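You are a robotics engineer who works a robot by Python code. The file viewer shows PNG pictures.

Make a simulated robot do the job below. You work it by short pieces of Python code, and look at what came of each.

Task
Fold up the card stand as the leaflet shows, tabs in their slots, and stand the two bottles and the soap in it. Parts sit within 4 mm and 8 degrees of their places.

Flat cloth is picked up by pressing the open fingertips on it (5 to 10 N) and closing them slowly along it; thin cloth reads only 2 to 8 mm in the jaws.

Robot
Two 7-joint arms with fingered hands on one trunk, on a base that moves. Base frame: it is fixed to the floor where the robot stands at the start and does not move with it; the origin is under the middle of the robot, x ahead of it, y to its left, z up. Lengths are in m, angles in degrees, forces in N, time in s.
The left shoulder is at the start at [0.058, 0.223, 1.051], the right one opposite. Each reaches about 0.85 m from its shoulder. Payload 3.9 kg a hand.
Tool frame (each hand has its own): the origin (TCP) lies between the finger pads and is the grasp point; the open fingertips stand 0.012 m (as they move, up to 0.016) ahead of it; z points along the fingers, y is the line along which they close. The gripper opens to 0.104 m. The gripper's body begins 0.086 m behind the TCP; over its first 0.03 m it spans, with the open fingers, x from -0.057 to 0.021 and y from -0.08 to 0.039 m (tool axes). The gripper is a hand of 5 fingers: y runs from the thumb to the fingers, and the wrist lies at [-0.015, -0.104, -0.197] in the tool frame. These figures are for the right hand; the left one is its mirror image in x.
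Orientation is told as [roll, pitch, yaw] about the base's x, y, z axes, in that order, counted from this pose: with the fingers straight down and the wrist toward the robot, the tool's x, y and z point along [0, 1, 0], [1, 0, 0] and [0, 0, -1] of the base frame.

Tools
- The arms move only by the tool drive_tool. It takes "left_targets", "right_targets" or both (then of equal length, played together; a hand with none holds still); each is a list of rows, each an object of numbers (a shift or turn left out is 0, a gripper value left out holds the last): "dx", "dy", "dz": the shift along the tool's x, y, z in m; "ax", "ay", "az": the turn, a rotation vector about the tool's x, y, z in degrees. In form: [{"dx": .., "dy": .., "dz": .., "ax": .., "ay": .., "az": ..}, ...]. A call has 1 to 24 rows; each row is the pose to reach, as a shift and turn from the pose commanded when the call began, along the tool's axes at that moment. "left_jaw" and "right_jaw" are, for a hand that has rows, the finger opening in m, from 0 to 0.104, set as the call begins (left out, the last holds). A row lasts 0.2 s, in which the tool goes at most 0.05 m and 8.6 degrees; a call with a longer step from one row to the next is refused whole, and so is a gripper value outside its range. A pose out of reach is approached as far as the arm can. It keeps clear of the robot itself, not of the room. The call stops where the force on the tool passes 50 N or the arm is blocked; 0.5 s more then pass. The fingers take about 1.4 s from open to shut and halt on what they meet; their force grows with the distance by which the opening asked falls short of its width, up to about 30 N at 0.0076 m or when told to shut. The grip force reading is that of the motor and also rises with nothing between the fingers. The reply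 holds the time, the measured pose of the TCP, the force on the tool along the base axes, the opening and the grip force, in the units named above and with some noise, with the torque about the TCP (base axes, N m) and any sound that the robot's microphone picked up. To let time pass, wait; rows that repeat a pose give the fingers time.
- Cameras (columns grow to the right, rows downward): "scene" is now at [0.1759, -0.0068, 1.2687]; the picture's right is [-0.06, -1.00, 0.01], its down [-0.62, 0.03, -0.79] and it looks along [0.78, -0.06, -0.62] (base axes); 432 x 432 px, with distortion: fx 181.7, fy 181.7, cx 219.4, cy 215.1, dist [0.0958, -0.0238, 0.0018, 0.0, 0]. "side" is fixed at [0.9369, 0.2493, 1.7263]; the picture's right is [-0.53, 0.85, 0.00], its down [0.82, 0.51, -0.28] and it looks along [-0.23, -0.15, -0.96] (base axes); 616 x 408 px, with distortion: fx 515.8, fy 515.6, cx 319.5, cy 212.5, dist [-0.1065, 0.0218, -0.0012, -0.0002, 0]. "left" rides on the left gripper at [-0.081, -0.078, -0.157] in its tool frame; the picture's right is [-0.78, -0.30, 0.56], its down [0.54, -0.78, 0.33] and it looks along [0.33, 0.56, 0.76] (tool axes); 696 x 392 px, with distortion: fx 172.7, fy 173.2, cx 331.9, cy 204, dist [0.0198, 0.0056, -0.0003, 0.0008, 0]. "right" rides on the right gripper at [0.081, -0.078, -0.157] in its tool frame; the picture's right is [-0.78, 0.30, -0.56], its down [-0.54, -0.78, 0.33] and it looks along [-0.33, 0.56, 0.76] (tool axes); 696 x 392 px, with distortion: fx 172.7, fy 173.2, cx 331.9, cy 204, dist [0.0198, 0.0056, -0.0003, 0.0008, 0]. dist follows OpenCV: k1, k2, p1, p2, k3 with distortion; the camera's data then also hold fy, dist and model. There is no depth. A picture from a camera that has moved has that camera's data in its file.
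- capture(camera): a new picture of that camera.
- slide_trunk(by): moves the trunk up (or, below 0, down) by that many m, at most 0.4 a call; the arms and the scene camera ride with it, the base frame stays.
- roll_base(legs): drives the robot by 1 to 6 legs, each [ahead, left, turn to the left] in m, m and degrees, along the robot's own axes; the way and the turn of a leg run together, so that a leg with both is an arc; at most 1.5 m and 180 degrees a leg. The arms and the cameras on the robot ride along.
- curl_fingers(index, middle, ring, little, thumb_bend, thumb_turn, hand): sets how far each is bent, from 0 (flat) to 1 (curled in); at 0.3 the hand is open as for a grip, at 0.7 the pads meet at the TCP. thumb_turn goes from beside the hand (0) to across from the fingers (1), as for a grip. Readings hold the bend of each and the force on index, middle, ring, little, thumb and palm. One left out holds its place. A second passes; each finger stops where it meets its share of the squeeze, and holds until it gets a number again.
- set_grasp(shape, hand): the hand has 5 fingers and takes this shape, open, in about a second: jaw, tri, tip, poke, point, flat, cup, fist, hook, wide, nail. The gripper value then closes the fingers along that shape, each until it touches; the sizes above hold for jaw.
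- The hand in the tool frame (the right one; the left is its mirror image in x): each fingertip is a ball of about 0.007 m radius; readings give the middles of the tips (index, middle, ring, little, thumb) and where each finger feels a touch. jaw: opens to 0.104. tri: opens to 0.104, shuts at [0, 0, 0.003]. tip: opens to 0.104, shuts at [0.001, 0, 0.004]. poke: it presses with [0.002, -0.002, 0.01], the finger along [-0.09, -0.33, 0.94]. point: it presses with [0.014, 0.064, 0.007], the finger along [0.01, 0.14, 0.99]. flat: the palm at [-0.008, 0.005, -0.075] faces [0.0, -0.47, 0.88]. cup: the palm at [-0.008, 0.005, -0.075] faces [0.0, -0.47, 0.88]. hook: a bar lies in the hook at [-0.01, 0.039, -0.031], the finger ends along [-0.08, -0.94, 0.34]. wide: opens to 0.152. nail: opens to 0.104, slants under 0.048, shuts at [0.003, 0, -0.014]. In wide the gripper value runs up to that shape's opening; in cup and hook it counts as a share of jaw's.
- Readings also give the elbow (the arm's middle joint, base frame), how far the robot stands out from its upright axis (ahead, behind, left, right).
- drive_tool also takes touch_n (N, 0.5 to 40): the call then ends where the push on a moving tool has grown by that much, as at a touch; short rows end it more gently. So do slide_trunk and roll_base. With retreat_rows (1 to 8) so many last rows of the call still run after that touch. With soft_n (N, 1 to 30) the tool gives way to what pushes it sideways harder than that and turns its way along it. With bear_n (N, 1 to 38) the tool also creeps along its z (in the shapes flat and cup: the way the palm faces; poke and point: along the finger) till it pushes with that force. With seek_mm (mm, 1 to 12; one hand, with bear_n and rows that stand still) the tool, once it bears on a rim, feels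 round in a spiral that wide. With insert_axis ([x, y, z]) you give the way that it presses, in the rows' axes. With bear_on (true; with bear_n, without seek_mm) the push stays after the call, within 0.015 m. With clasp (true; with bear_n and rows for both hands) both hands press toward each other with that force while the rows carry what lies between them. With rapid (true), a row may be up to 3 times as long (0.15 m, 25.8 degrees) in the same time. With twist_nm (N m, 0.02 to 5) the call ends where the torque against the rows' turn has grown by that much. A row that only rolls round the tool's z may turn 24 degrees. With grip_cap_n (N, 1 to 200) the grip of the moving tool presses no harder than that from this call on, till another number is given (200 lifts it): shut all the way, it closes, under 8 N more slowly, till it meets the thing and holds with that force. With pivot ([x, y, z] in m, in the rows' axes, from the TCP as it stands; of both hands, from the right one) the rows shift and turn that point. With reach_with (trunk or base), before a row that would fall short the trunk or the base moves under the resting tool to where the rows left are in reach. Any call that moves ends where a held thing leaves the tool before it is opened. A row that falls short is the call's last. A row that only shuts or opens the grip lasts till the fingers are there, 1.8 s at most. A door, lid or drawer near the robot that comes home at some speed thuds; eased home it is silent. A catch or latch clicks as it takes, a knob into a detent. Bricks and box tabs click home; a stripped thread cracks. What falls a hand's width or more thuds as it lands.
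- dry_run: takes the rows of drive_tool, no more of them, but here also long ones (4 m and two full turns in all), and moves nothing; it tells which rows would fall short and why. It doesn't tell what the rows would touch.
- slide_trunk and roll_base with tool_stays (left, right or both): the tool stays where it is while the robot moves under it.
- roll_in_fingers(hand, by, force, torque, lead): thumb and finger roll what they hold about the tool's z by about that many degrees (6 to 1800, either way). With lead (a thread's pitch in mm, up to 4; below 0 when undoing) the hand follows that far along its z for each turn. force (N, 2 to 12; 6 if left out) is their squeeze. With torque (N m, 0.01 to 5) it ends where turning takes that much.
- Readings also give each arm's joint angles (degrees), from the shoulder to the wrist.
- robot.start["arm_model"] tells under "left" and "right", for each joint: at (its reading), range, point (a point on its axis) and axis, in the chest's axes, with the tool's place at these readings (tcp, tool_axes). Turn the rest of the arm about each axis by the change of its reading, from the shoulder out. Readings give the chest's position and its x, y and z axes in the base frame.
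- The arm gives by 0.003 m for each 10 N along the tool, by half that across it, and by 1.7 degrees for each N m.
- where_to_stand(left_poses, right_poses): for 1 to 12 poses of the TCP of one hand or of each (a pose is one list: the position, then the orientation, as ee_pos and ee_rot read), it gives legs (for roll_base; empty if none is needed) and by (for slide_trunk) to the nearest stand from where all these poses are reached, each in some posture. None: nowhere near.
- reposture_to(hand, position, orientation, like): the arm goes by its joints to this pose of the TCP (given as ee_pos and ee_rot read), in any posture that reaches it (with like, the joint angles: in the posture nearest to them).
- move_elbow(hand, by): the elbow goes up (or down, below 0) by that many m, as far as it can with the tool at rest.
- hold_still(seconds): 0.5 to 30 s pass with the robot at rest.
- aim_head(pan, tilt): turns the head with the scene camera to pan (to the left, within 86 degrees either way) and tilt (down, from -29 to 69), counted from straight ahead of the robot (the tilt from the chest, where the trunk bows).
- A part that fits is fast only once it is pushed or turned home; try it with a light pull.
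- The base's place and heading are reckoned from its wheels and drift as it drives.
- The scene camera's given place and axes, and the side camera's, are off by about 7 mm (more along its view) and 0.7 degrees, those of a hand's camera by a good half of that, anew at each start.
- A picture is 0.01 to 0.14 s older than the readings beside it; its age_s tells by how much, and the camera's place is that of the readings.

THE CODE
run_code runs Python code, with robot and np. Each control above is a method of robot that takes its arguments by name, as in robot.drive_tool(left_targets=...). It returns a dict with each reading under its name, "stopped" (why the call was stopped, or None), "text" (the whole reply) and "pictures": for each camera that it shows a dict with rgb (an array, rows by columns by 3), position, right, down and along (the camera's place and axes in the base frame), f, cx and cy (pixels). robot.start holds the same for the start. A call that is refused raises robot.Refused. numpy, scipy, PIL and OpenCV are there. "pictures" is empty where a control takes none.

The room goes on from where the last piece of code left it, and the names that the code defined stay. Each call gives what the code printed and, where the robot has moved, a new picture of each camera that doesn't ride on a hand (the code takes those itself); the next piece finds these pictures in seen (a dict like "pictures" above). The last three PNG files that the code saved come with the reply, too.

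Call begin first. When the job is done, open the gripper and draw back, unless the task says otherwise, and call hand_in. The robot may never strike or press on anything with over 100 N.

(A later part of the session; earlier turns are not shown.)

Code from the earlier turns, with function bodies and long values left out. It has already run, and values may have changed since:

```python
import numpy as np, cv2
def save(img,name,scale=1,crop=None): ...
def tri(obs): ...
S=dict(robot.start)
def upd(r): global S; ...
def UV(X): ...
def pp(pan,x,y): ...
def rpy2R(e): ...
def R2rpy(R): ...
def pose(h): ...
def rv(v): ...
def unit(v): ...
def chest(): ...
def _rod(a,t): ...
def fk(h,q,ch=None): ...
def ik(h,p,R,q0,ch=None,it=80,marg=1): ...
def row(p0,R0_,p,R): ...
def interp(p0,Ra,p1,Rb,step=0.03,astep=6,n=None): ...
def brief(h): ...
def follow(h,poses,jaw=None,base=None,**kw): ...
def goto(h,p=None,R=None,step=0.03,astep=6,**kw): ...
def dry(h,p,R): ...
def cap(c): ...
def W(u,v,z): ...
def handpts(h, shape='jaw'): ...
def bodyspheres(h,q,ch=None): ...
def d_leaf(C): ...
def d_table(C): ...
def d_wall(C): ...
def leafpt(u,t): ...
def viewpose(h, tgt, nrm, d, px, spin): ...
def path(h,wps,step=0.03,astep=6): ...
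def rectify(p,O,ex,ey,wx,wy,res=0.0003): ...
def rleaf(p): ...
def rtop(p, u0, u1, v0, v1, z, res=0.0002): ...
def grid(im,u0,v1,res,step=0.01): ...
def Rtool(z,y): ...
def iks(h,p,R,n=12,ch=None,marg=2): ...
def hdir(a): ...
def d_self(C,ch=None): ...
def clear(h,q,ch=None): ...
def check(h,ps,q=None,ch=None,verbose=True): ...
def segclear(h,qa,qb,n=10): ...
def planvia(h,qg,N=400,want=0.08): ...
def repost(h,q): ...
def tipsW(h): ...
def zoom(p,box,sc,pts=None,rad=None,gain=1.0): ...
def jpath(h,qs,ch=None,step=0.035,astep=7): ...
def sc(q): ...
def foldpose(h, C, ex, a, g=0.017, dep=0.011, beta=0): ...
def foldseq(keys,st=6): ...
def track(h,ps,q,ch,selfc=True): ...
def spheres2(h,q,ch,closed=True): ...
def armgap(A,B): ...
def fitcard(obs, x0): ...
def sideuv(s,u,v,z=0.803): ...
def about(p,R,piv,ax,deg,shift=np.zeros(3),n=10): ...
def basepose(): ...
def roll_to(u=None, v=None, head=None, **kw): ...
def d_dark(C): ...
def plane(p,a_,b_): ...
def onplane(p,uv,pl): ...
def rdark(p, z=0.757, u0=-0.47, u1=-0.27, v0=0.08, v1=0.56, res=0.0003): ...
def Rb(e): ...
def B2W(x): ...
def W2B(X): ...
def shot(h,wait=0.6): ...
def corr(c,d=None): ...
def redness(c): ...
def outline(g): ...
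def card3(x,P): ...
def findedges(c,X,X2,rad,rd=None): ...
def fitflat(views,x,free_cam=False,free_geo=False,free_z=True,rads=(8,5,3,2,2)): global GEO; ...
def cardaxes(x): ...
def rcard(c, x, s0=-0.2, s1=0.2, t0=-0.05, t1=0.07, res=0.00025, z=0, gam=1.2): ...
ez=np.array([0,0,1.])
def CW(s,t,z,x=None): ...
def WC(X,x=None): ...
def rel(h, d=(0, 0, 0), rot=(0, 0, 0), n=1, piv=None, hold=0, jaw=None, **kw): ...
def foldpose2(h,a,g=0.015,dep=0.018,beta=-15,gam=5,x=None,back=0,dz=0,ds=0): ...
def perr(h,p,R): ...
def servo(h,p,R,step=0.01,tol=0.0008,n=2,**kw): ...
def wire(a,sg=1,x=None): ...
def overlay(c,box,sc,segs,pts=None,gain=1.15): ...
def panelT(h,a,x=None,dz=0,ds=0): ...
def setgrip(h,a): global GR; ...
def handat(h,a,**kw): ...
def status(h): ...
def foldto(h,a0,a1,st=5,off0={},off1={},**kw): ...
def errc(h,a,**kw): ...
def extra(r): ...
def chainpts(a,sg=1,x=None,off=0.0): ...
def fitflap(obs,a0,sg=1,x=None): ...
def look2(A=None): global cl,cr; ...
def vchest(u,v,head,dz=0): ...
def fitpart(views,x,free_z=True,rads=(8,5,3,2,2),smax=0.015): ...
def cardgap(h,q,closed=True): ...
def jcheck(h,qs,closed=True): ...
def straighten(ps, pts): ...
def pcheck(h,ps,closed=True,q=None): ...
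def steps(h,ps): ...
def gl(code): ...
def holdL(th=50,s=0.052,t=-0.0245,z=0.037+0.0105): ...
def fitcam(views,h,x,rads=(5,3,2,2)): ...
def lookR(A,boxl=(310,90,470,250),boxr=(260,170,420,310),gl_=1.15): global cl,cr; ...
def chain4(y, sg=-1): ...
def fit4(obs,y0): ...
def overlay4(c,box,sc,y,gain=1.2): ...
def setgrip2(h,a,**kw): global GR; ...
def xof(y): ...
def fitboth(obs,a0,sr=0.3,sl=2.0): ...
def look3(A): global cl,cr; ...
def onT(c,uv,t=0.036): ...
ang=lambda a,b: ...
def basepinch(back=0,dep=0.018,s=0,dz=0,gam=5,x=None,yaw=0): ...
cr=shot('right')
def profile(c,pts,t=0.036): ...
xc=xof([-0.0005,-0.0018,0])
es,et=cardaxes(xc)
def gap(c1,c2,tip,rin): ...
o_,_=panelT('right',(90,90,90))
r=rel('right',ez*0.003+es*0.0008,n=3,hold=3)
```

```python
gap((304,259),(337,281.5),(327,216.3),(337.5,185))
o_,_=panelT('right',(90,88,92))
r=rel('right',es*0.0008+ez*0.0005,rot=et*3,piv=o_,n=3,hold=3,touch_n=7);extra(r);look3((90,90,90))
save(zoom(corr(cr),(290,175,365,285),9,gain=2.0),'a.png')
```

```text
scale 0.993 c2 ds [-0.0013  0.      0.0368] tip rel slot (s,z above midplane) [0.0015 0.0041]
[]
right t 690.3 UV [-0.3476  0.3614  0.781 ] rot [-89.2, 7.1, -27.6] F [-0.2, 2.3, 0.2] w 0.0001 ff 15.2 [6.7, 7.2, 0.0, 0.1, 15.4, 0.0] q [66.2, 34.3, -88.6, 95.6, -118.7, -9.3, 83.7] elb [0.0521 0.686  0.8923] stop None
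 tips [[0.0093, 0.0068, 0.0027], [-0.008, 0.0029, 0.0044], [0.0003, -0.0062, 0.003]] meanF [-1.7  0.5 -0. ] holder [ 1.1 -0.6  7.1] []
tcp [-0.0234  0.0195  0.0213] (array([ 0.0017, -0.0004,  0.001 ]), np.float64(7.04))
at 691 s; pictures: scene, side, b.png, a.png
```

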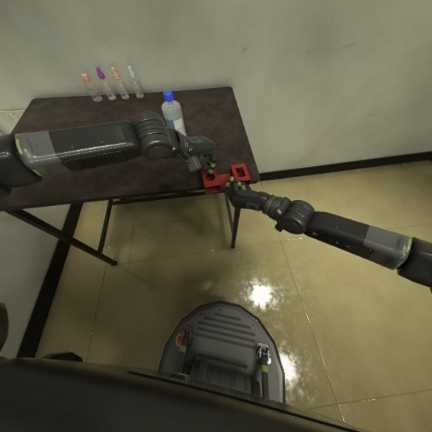

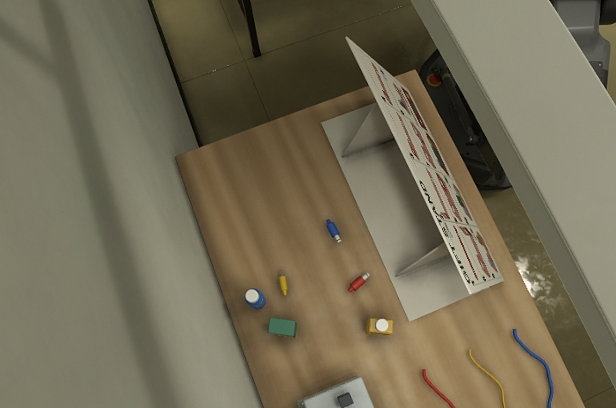

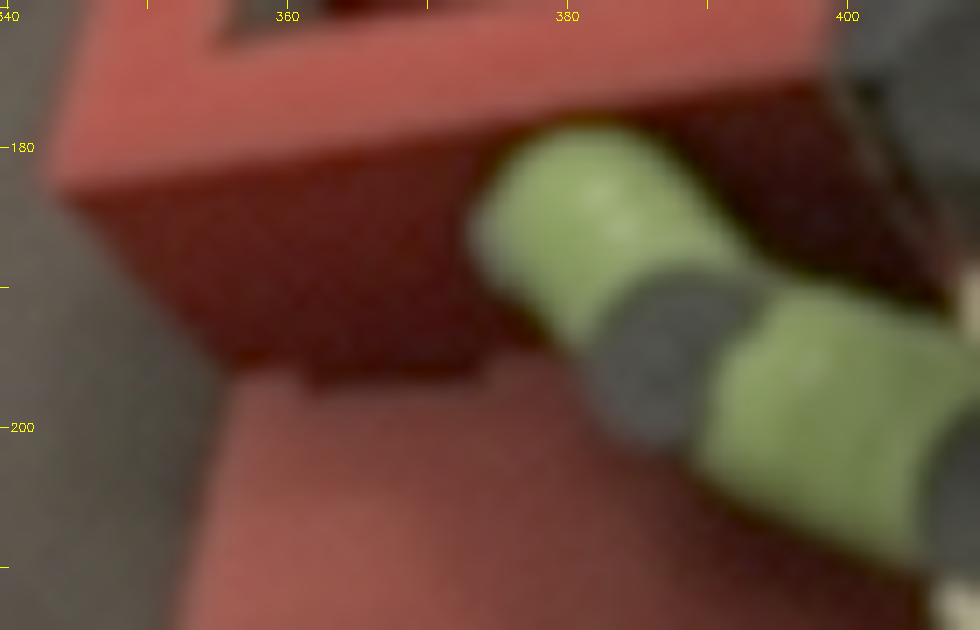

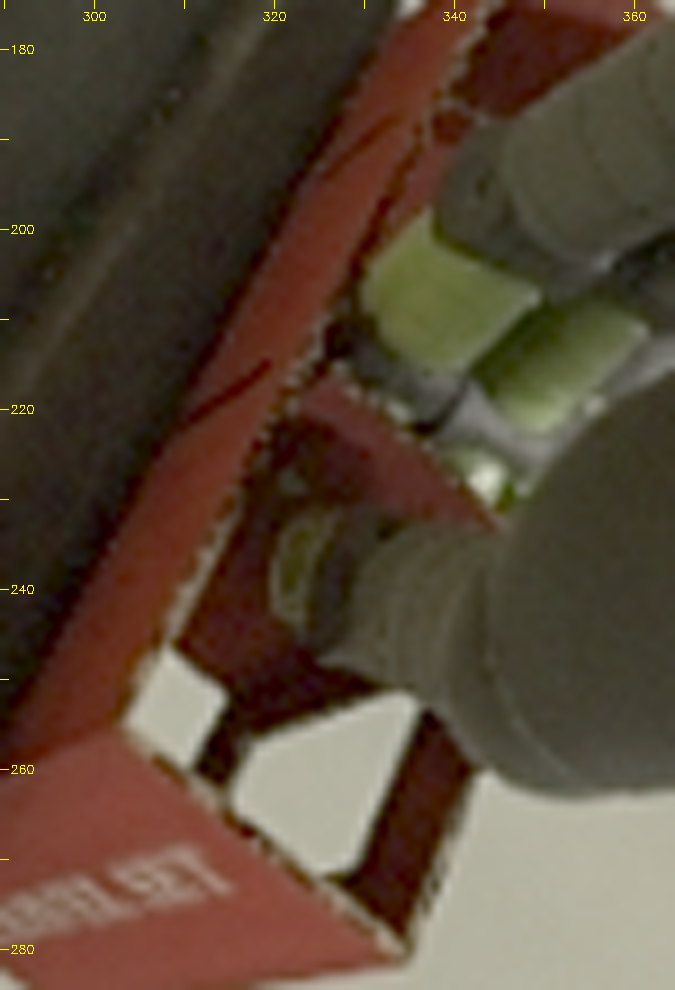

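```python
gap((302.5,255.5),(334.7,280.7),(326.7,215.3),(339,185.5))
r=rel('right',-ez*0.0048-es*0.0004,n=7,hold=3,touch_n=7);extra(r);look3((90,90,90))
save(zoom(corr(cr),(290,175,365,285),9,gain=2.0),'a.png')
```

```text
scale 1.007 c2 ds [-0.0017  0.      0.0371] tip rel slot (s,z above midplane) [0.001  0.0036]
['heard: click, click']
right t 695.6 UV [-0.3467  0.3625  0.7787] rot [-89.4, 7.1, -27.4] F [-0.1, 3.0, 3.7] w 0.0001 ff 15.2 [8.0, 7.7, 0.0, 0.1, 15.9, 0.0] q [66.6, 34.1, -89.4, 95.0, -118.9, -10.2, 84.1] elb [0.0522 0.6835 0.8984] stop None
 tips [[0.0093, 0.0068, 0.0027], [-0.008, 0.0029, 0.0044], [0.0003, -0.0062, 0.003]] meanF [-1.4  1.9  4.4] holder [ 1.2 -0.8  7.2] []
tcp [-0.0245  0.0204  0.019 ] (array([ 0.0006,  0.0005, -0.0013]), np.float64(7.02))
at 696 s; pictures: scene, side, b.png, a.png
```

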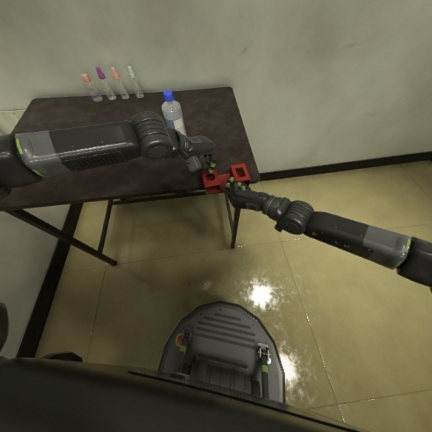

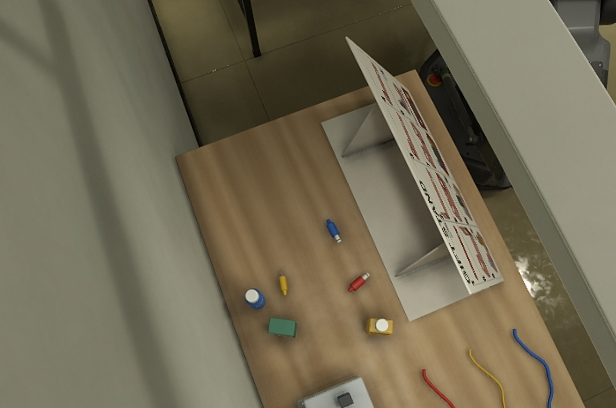

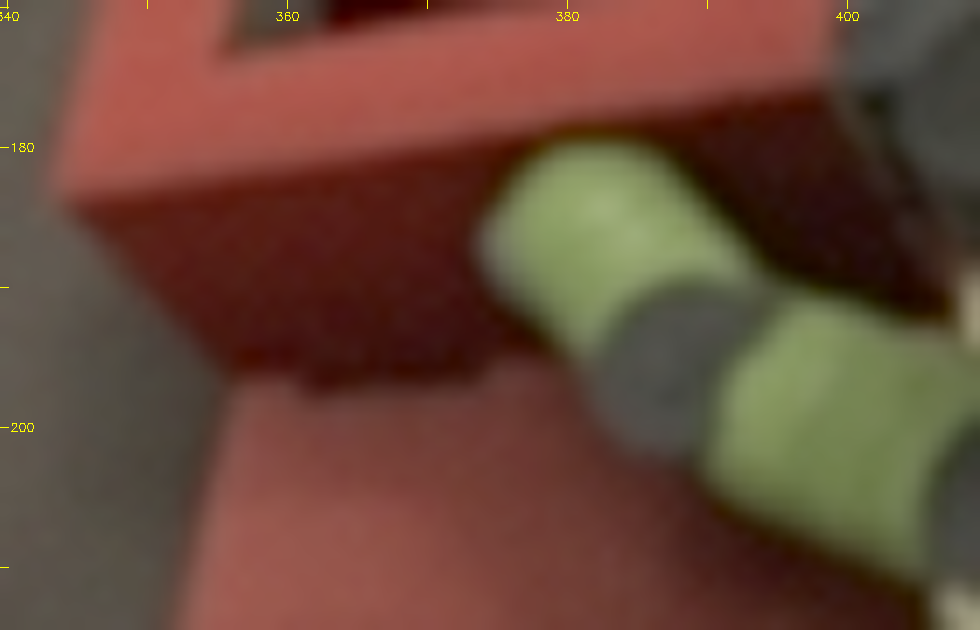

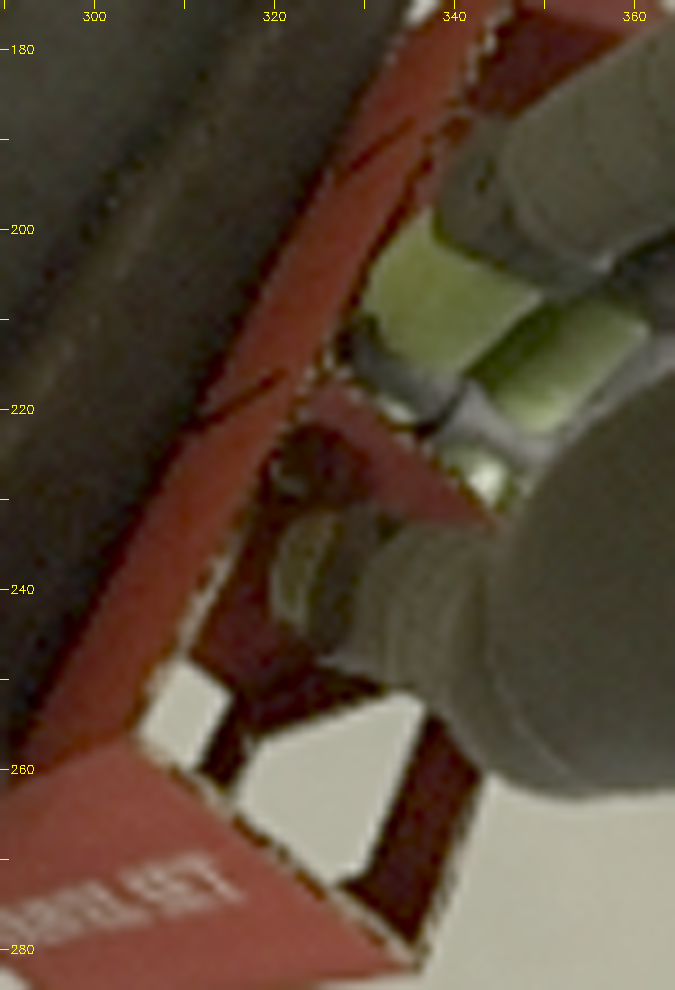

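```python
ims=[zoom(corr(cr),(305,195,345,240),10,gain=2.0)]
for k in range(2):
    r=rel('right',-ez*0.0012,n=2,hold=3,touch_n=8);extra(r);cr=shot('right');print(WC(pose('right')[0]).round(4),WC(xc[:3]+np.array(S['right_mean force'])).round(1),WC(xc[:3]+np.array(S['left_mean force'])).round(1))
    ims.append(zoom(corr(cr),(305,195,345,240),10,gain=2.0))
save(np.hstack(ims),'a.png');cl=cap('left');cl['hand']='left';save(zoom(corr(cl),(340,170,410,215),14,gain=1.6),'b.png')
```

```text
[]
[-0.0244  0.0204  0.0188] [-1.5  1.9  6. ] [ 1.3 -0.9  7.3]
[]
[-0.0244  0.0204  0.0187] [-2.3  2.9  6.9] [ 1.3 -1.3  6.8]
at 703 s; pictures: scene, side, a.png, b.png
```

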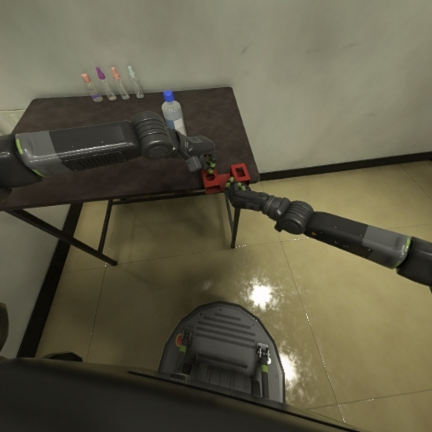

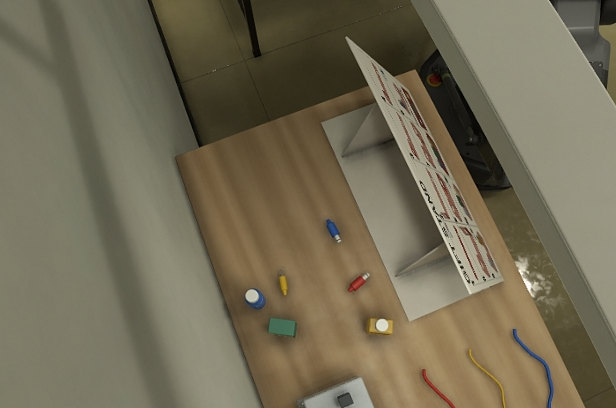

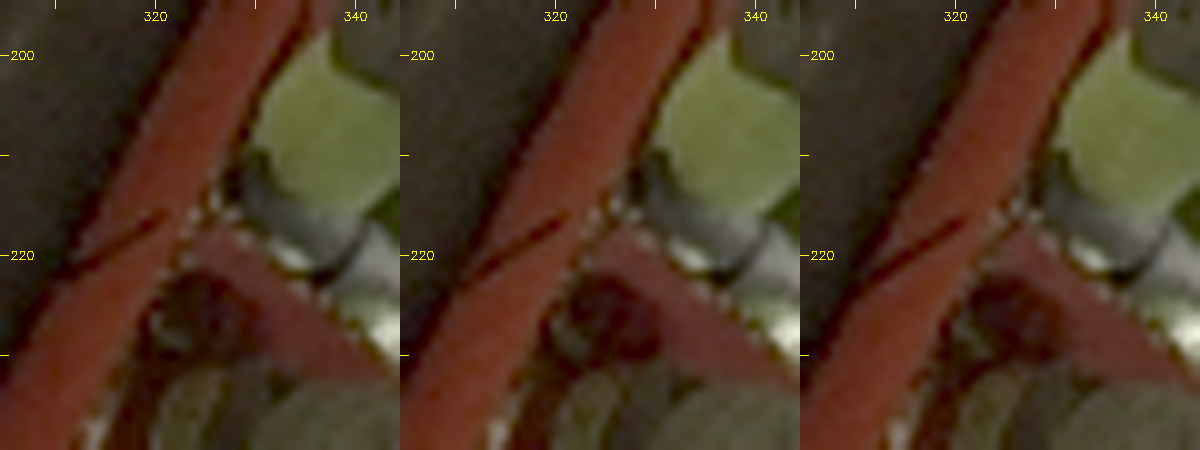

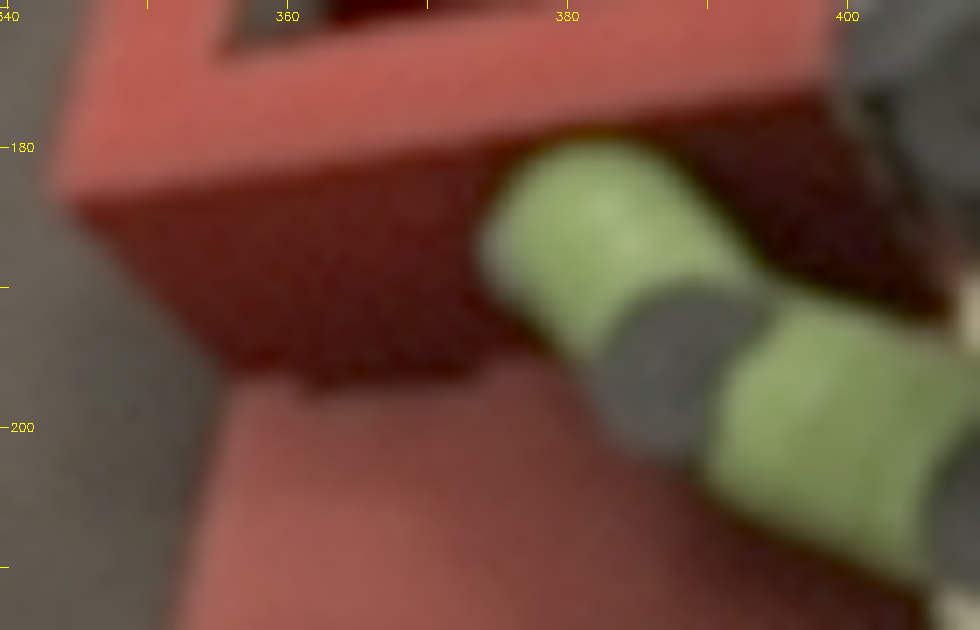

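```python
ims=[]
for k in range(7):
    r=rel('right',ez*0.0012,n=2,hold=2);extra(r);upd(robot.hold_still(seconds=1.0));extra(S) if 'heard' in S['text'] else None
    cr=cap('right');cr['hand']='right';F=WC(xc[:3]+np.array(S['right_mean force']))
    print(k,WC(pose('right')[0]).round(4),F.round(2),WC(xc[:3]+np.array(S['left_mean force'])).round(1))
    ims.append(zoom(corr(cr),(300,195,345,245),6,gain=2.0))
    if F[2]<-1.3 or WC(pose('right')[0])[2]>0.0218:break
while len(ims)<8:ims.append(ims[0]*0)
save(np.vstack([np.hstack(ims[:4]),np.hstack(ims[4:8])]),'a.png');cl=cap('left');cl['hand']='left';save(zoom(corr(cl),(340,170,410,215),14,gain=1.6),'b.png')
```

```text
[]
0 [-0.0237  0.0205  0.0194] [-1.85  2.76  5.94] [ 1.5 -0.8  6.8]
[]
1 [-0.0237  0.0207  0.0196] [-1.79  0.95  4.53] [ 1.2 -0.5  7.1]
[]
2 [-0.0239  0.0205  0.0198] [-1.77  1.62  2.96] [ 1.2 -0.5  6.9]
[]
3 [-0.0254  0.0198  0.0188] [-0.87  1.52  1.23] [ 1.  -0.8  7. ]
[]
4 [-0.0243  0.02    0.0199] [-0.34  0.43 -1.77] [ 0.7 -0.2  6.9]
at 716 s; pictures: scene, side, a.png, b.png
```

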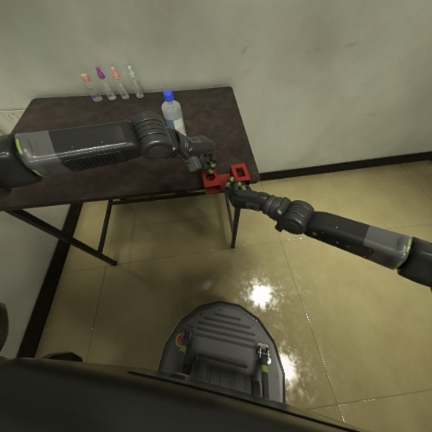

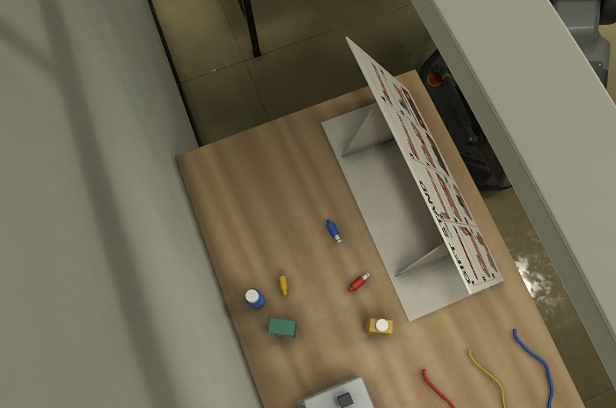

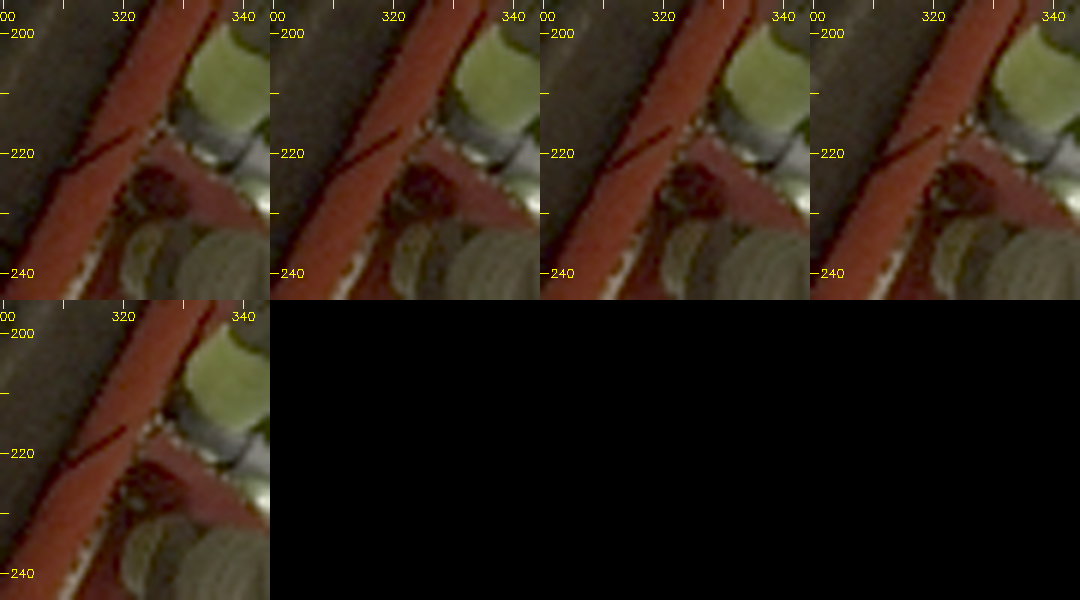

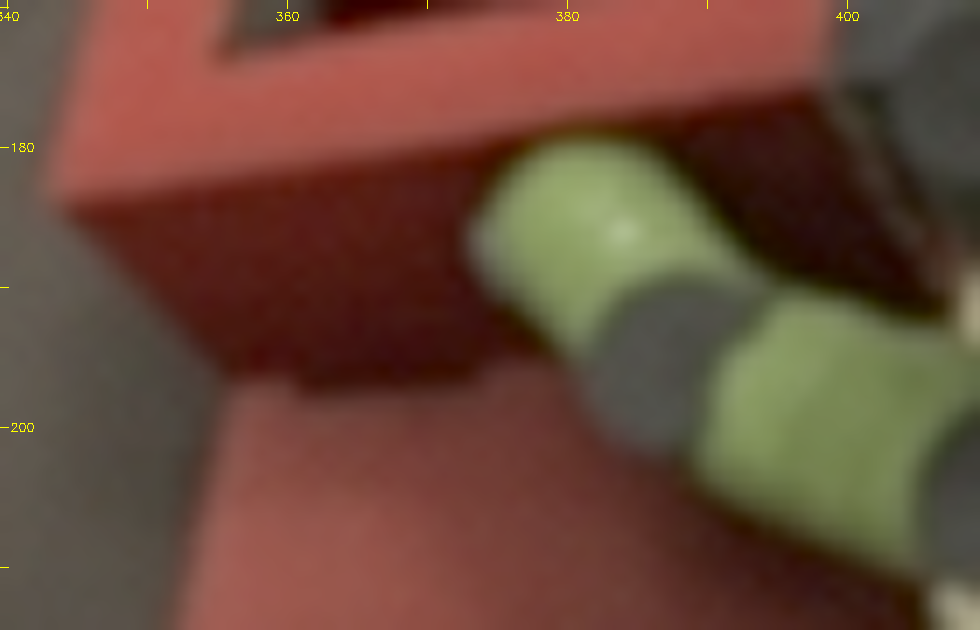

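```python
ims=[]
for k in range(4):
    upd(robot.hold_still(seconds=5.0));extra(S)
    cr=cap('right');cr['hand']='right';F=WC(xc[:3]+np.array(S['right_mean force']))
    print(S['clock'],WC(pose('right')[0]).round(4),F.round(2),WC(xc[:3]+np.array(S['left_mean force'])).round(1))
    ims.append(zoom(corr(cr),(305,200,340,235),8,gain=2.0))
save(np.hstack(ims),'a.png');cl=cap('left');cl['hand']='left';save(zoom(corr(cl),(340,170,410,215),14,gain=1.6),'b.png')
```

```text
[]
723.3 [-0.0242  0.0199  0.0203] [-0.34 -0.06  0.38] [ 0.4 -0.1  7.1]
[]
728.6 [-0.0242  0.0199  0.0202] [-0.17  0.07  0.1 ] [ 0.4 -0.2  7.2]
[]
733.8 [-0.0242  0.0199  0.0202] [-0.19  0.21 -0.13] [ 0.4 -0.1  7.1]
[]
739.1 [-0.0242  0.02    0.0202] [-0.3   0.25 -0.16] [ 0.3 -0.3  7.1]
at 740 s; pictures: scene, side, a.png, b.png
```

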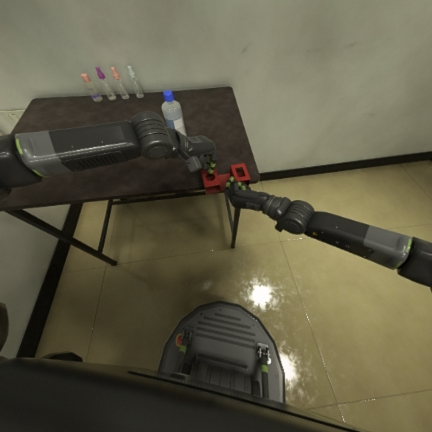

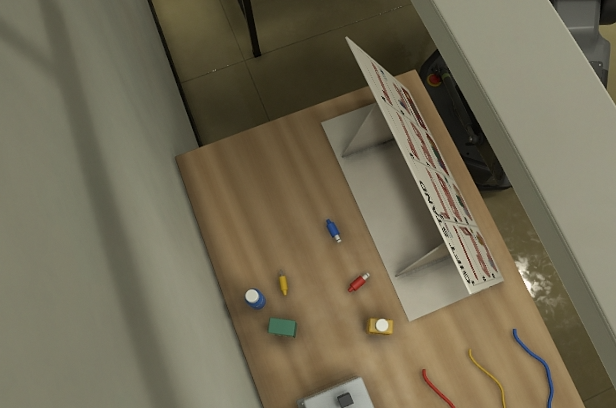

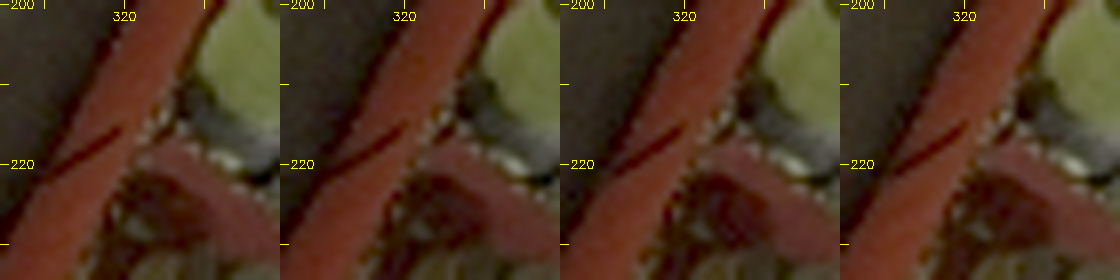

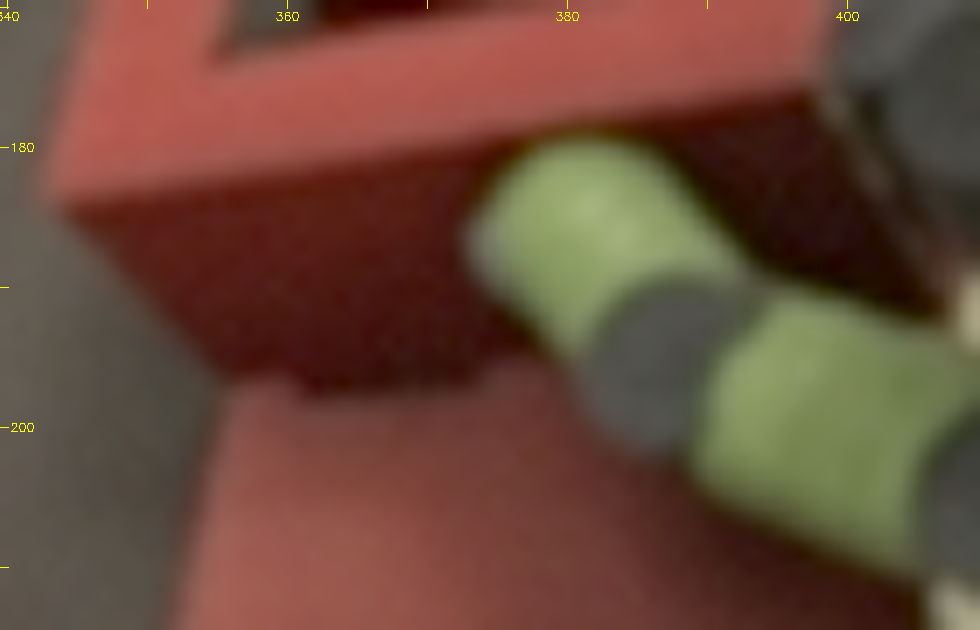

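```python
ims=[]
for k in range(6):
    r=rel('right',ez*0.0006,n=1,hold=3);extra(r);F1=WC(xc[:3]+np.array(S['right_mean force']))
    upd(robot.hold_still(seconds=1.5));extra(S) if 'heard' in S['text'] else None
    cr=cap('right');cr['hand']='right';F=WC(xc[:3]+np.array(S['right_mean force']))
    print(k,WC(pose('right')[0]).round(4),F1.round(2),F.round(2),WC(xc[:3]+np.array(S['left_mean force'])).round(1))
    ims.append(zoom(corr(cr),(305,200,340,235),8,gain=2.0))
    if F[2]<-1.5:break
while len(ims)<6:ims.append(ims[0]*0)
save(np.vstack([np.hstack(ims[:3]),np.hstack(ims[3:6])]),'a.png');cl=cap('left');cl['hand']='left';save(zoom(corr(cl),(340,170,410,215),14,gain=1.6),'b.png')
```

```text
[]
0 [-0.0251  0.0203  0.0211] [-0.47  0.27 -0.1 ] [-0.23 -0.03 -0.19] [ 0.3 -0.1  7.1]
[]
1 [-0.0251  0.0201  0.0221] [-0.49  0.63 -0.11] [-0.49  0.24 -0.31] [ 0.4 -0.3  6.9]
[]
2 [-0.0251  0.0201  0.0221] [-0.61  0.58 -0.25] [-0.65  0.32 -0.36] [ 0.4 -0.2  6.8]
[]
3 [-0.0248  0.0194  0.023 ] [-0.67  0.46 -0.27] [-0.52 -0.04 -0.16] [ 0.3 -0.3  7. ]
[]
4 [-0.0249  0.0194  0.023 ] [-0.09 -0.2  -0.06] [-0.5   0.35 -0.33] [ 0.6 -0.4  7. ]
[]
5 [-0.0246  0.0191  0.0239] [-0.23  0.56  0.05] [-0.94  0.86 -0.25] [ 0.7 -0.4  6.9]
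at 758 s; pictures: scene, side, a.png, b.png
```

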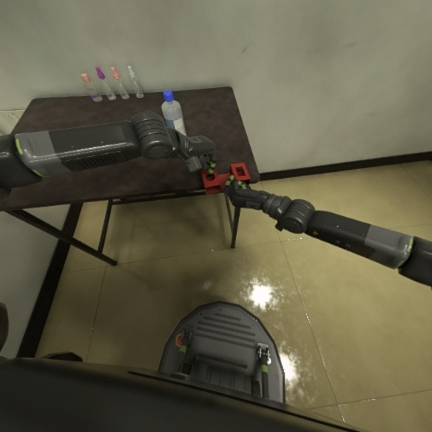

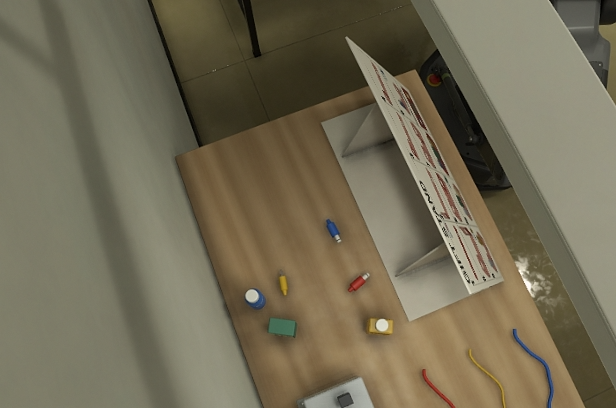

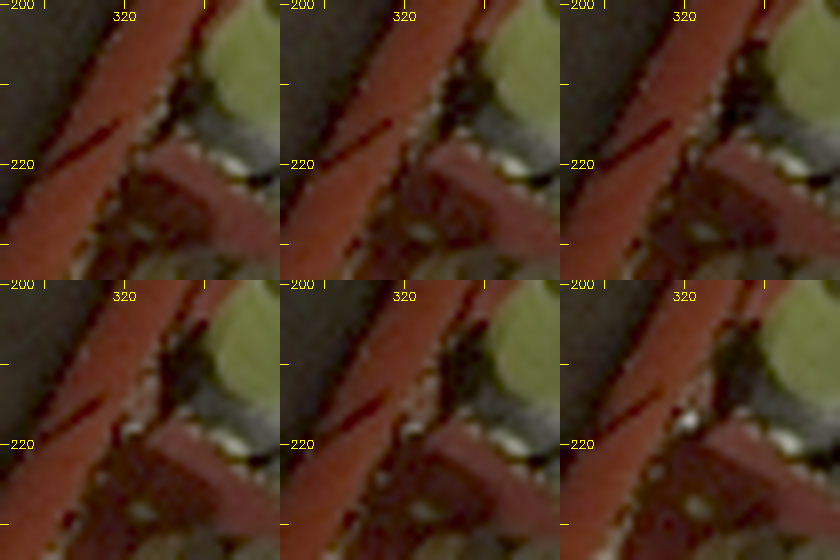

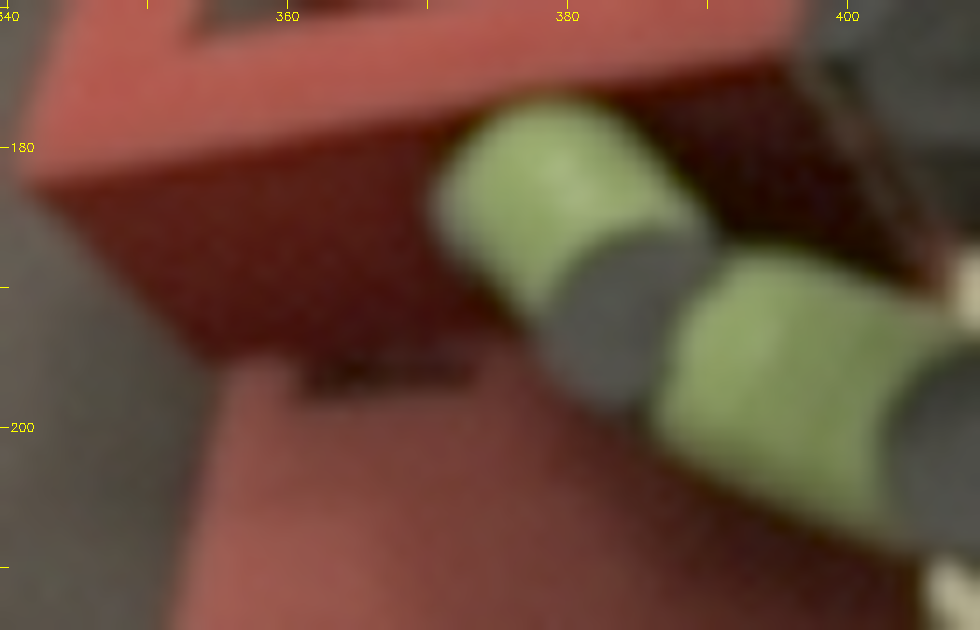

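```python
r=rel('right',-ez*0.0075+es*0.0005+et*0.0005,n=10,hold=3,touch_n=7);extra(r);look3((90,90,90))
save(zoom(corr(cr),(290,175,365,285),9,gain=2.0),'a.png')
```

```text
['heard: click, click']
right t 764.0 UV [-0.3476  0.3614  0.7789] rot [-89.5, 7.1, -27.5] F [-1.7, 0.6, 4.1] w 0.0001 ff 14.9 [6.9, 7.2, 0.0, 0.1, 14.7, 0.1] q [66.5, 34.1, -89.4, 95.0, -118.5, -10.2, 83.6] elb [0.0501 0.6825 0.8953] stop None
 tips [[0.008, 0.0067, 0.0035], [-0.0081, 0.0041, 0.0044], [0.0002, -0.0066, 0.0026]] meanF [-1.6 -0.2  4.1] holder [ 0.3 -0.8  7.4] []
tcp [-0.0234  0.0195  0.0192] (array([ 0.0017, -0.0004, -0.0011]), np.float64(7.01))
at 764 s; pictures: scene, side, b.png, a.png
```

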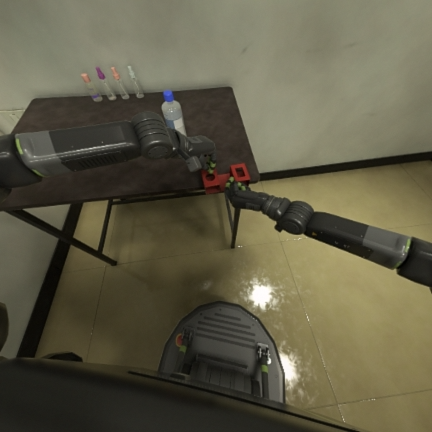

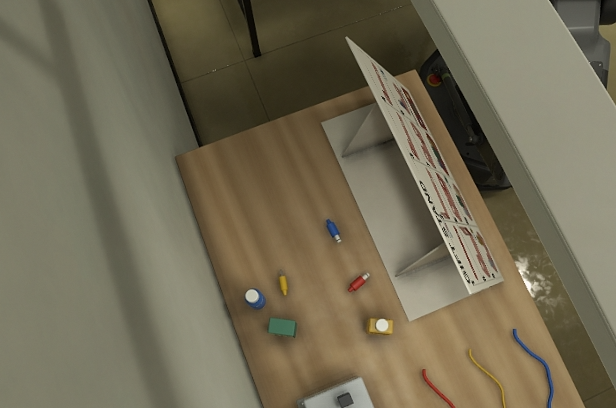

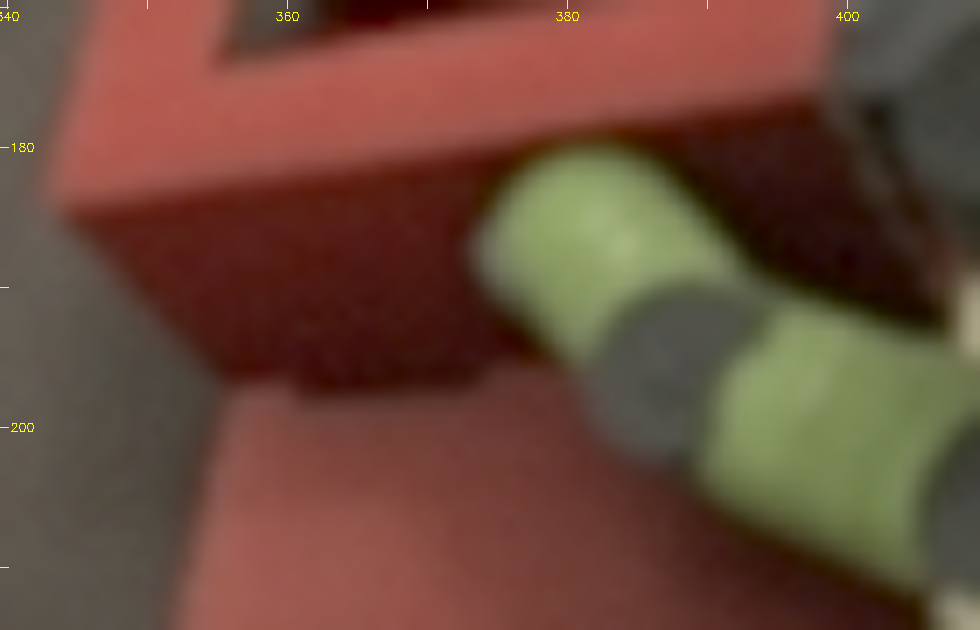

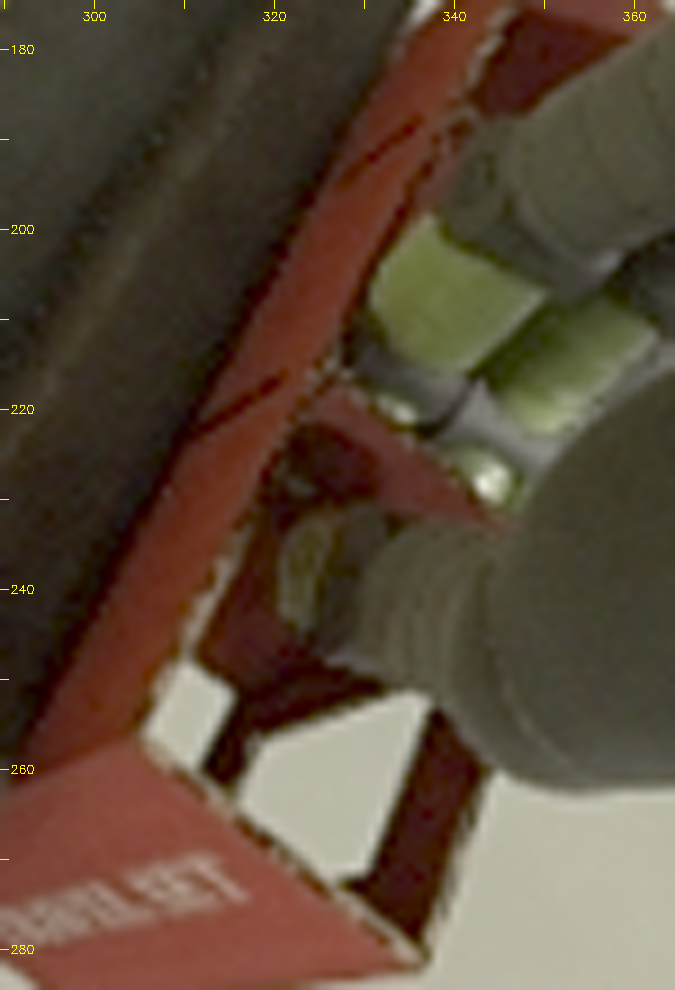

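```python
foot=CW(-0.0245,0,0)
r=rel('right',es*0.0008,rot=et*7,piv=foot,n=5,hold=3,touch_n=6);extra(r);look3((90,90,90))
save(zoom(corr(cr),(290,170,365,285),8,gain=2.0),'a.png')
```

```text
[]
right t 768.7 UV [-0.3471  0.361   0.7787] rot [-88.8, 13.7, -27.7] F [-2.3, 3.5, 7.1] w 0.0001 ff 15.1 [16.4, 3.1, 0.1, 0.0, 17.2, 0.0] q [62.1, 33.7, -81.6, 97.1, -119.2, 0.2, 76.5] elb [0.0614 0.6788 0.8822] stop None
 tips [[0.0083, 0.0062, 0.0043], [-0.0103, 0.0026, 0.0039], [0.0004, -0.0071, 0.0026]] meanF [-3.5  1.8  7. ] holder [1.5 0.2 7.2] []
tcp [-0.023  0.02   0.019] (array([ 0.0021,  0.0001, -0.0013]), np.float64(13.64))
at 769 s; pictures: scene, side, b.png, a.png
```

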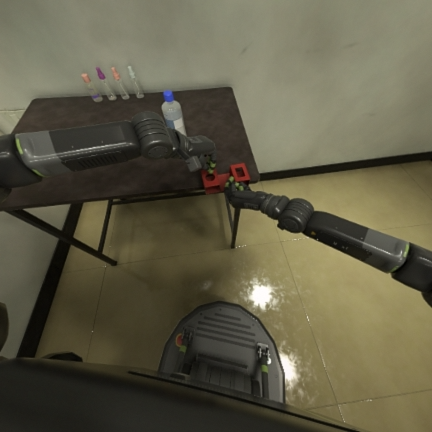

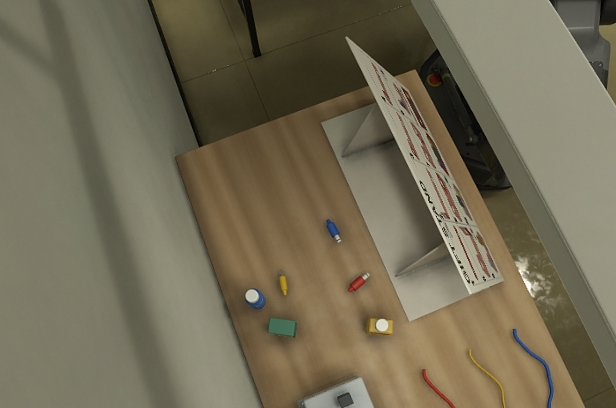

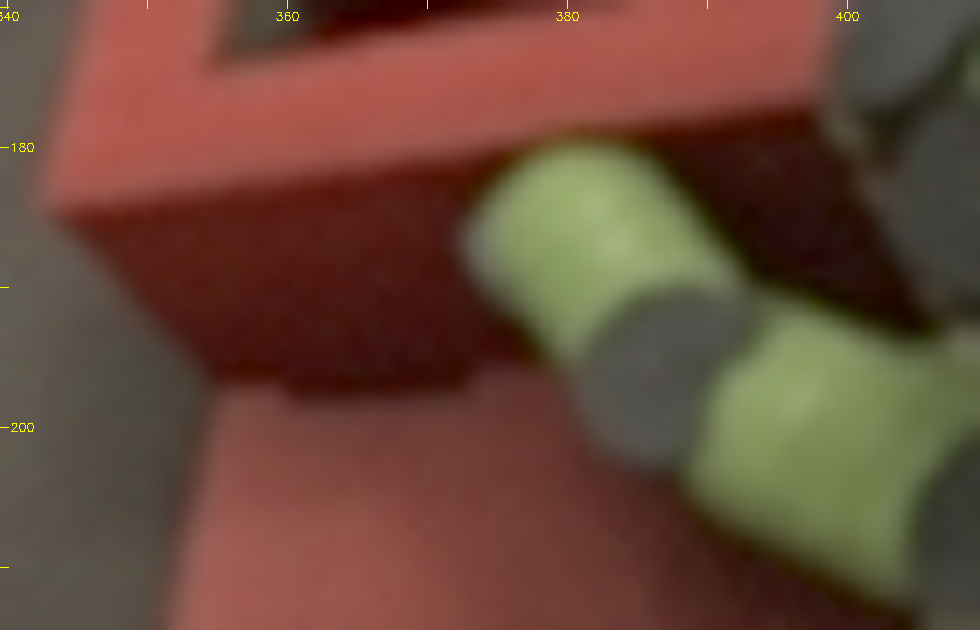

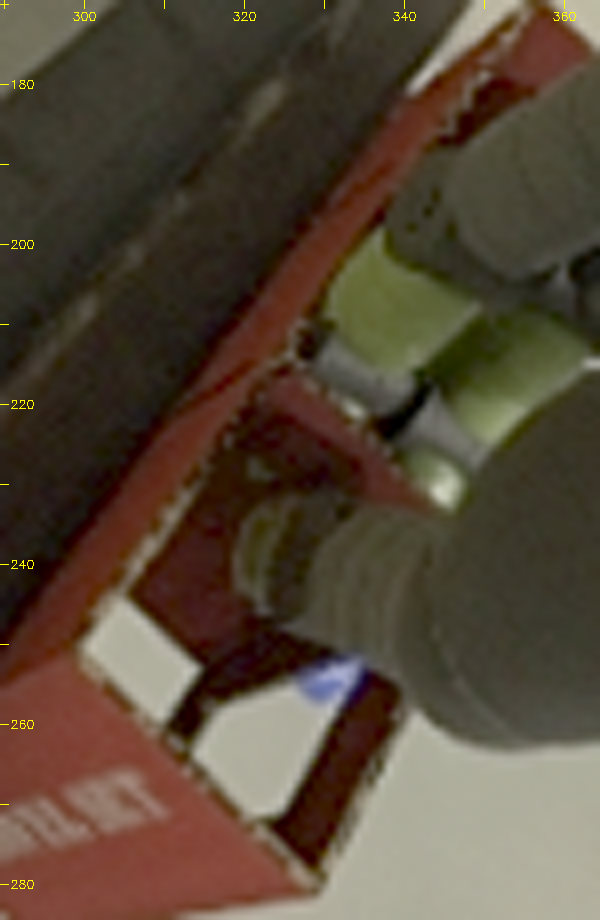

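```python
r=rel('right',-es*0.0008,rot=-et*8,piv=foot,n=4,hold=2);extra(r);status('right')
r=rel('right',(0,0,0),n=1,hold=3,jaw=0.012);extra(r);look3((90,90,90));print([WC(p_).round(4) for p_ in tipsW('right')[[0,1,4]]])
save(zoom(corr(cr),(290,175,365,285),9,gain=2.0),'a.png')
```

```text
[]
right t 770.0 UV [-0.3479  0.3634  0.7793] rot [-89.6, 5.9, -27.7] F [-0.3, -0.1, 4.6] w 0.0001 ff 15.5 [8.9, 7.1, 0.0, 0.0, 13.6, 0.0] q [67.0, 34.0, -90.5, 94.8, -116.9, -11.8, 83.0] elb [0.0529 0.684  0.8989] stop None
 tips [[0.0083, 0.0062, 0.0043], [-0.0082, 0.0054, 0.0045], [-0.0007, -0.0063, 0.0037]] meanF [-0.1 -0.6  5. ] holder [-0.  -0.   6.9] []
[]
right t 773.1 UV [-0.3476  0.363   0.7796] rot [-89.6, 5.8, -27.7] F [0.6, -0.1, 0.4] w 0.0122 ff 0.0 [0.8, 0.0, 0.0, 0.1, 0.1, 0.0] q [66.9, 34.1, -90.3, 95.0, -116.7, -11.6, 82.8] elb [0.0529 0.684  0.8989] stop None
 tips [[0.0089, 0.0153, 0.0042], [-0.0077, 0.014, 0.0045], [-0.0003, -0.0145, 0.0028]] meanF [0.4 0.3 0.7] holder [ 0.4 -0.4  6.9] []
tcp [-0.025   0.0196  0.0199] (array([ 0.0001, -0.0003, -0.0004]), np.float64(5.71))
[array([-0.0104,  0.0168,  0.0095]), array([-0.01  ,  0.0164,  0.0261]), array([-0.0391,  0.0155,  0.0216])]
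at 773 s; pictures: scene, side, b.png, a.png
```

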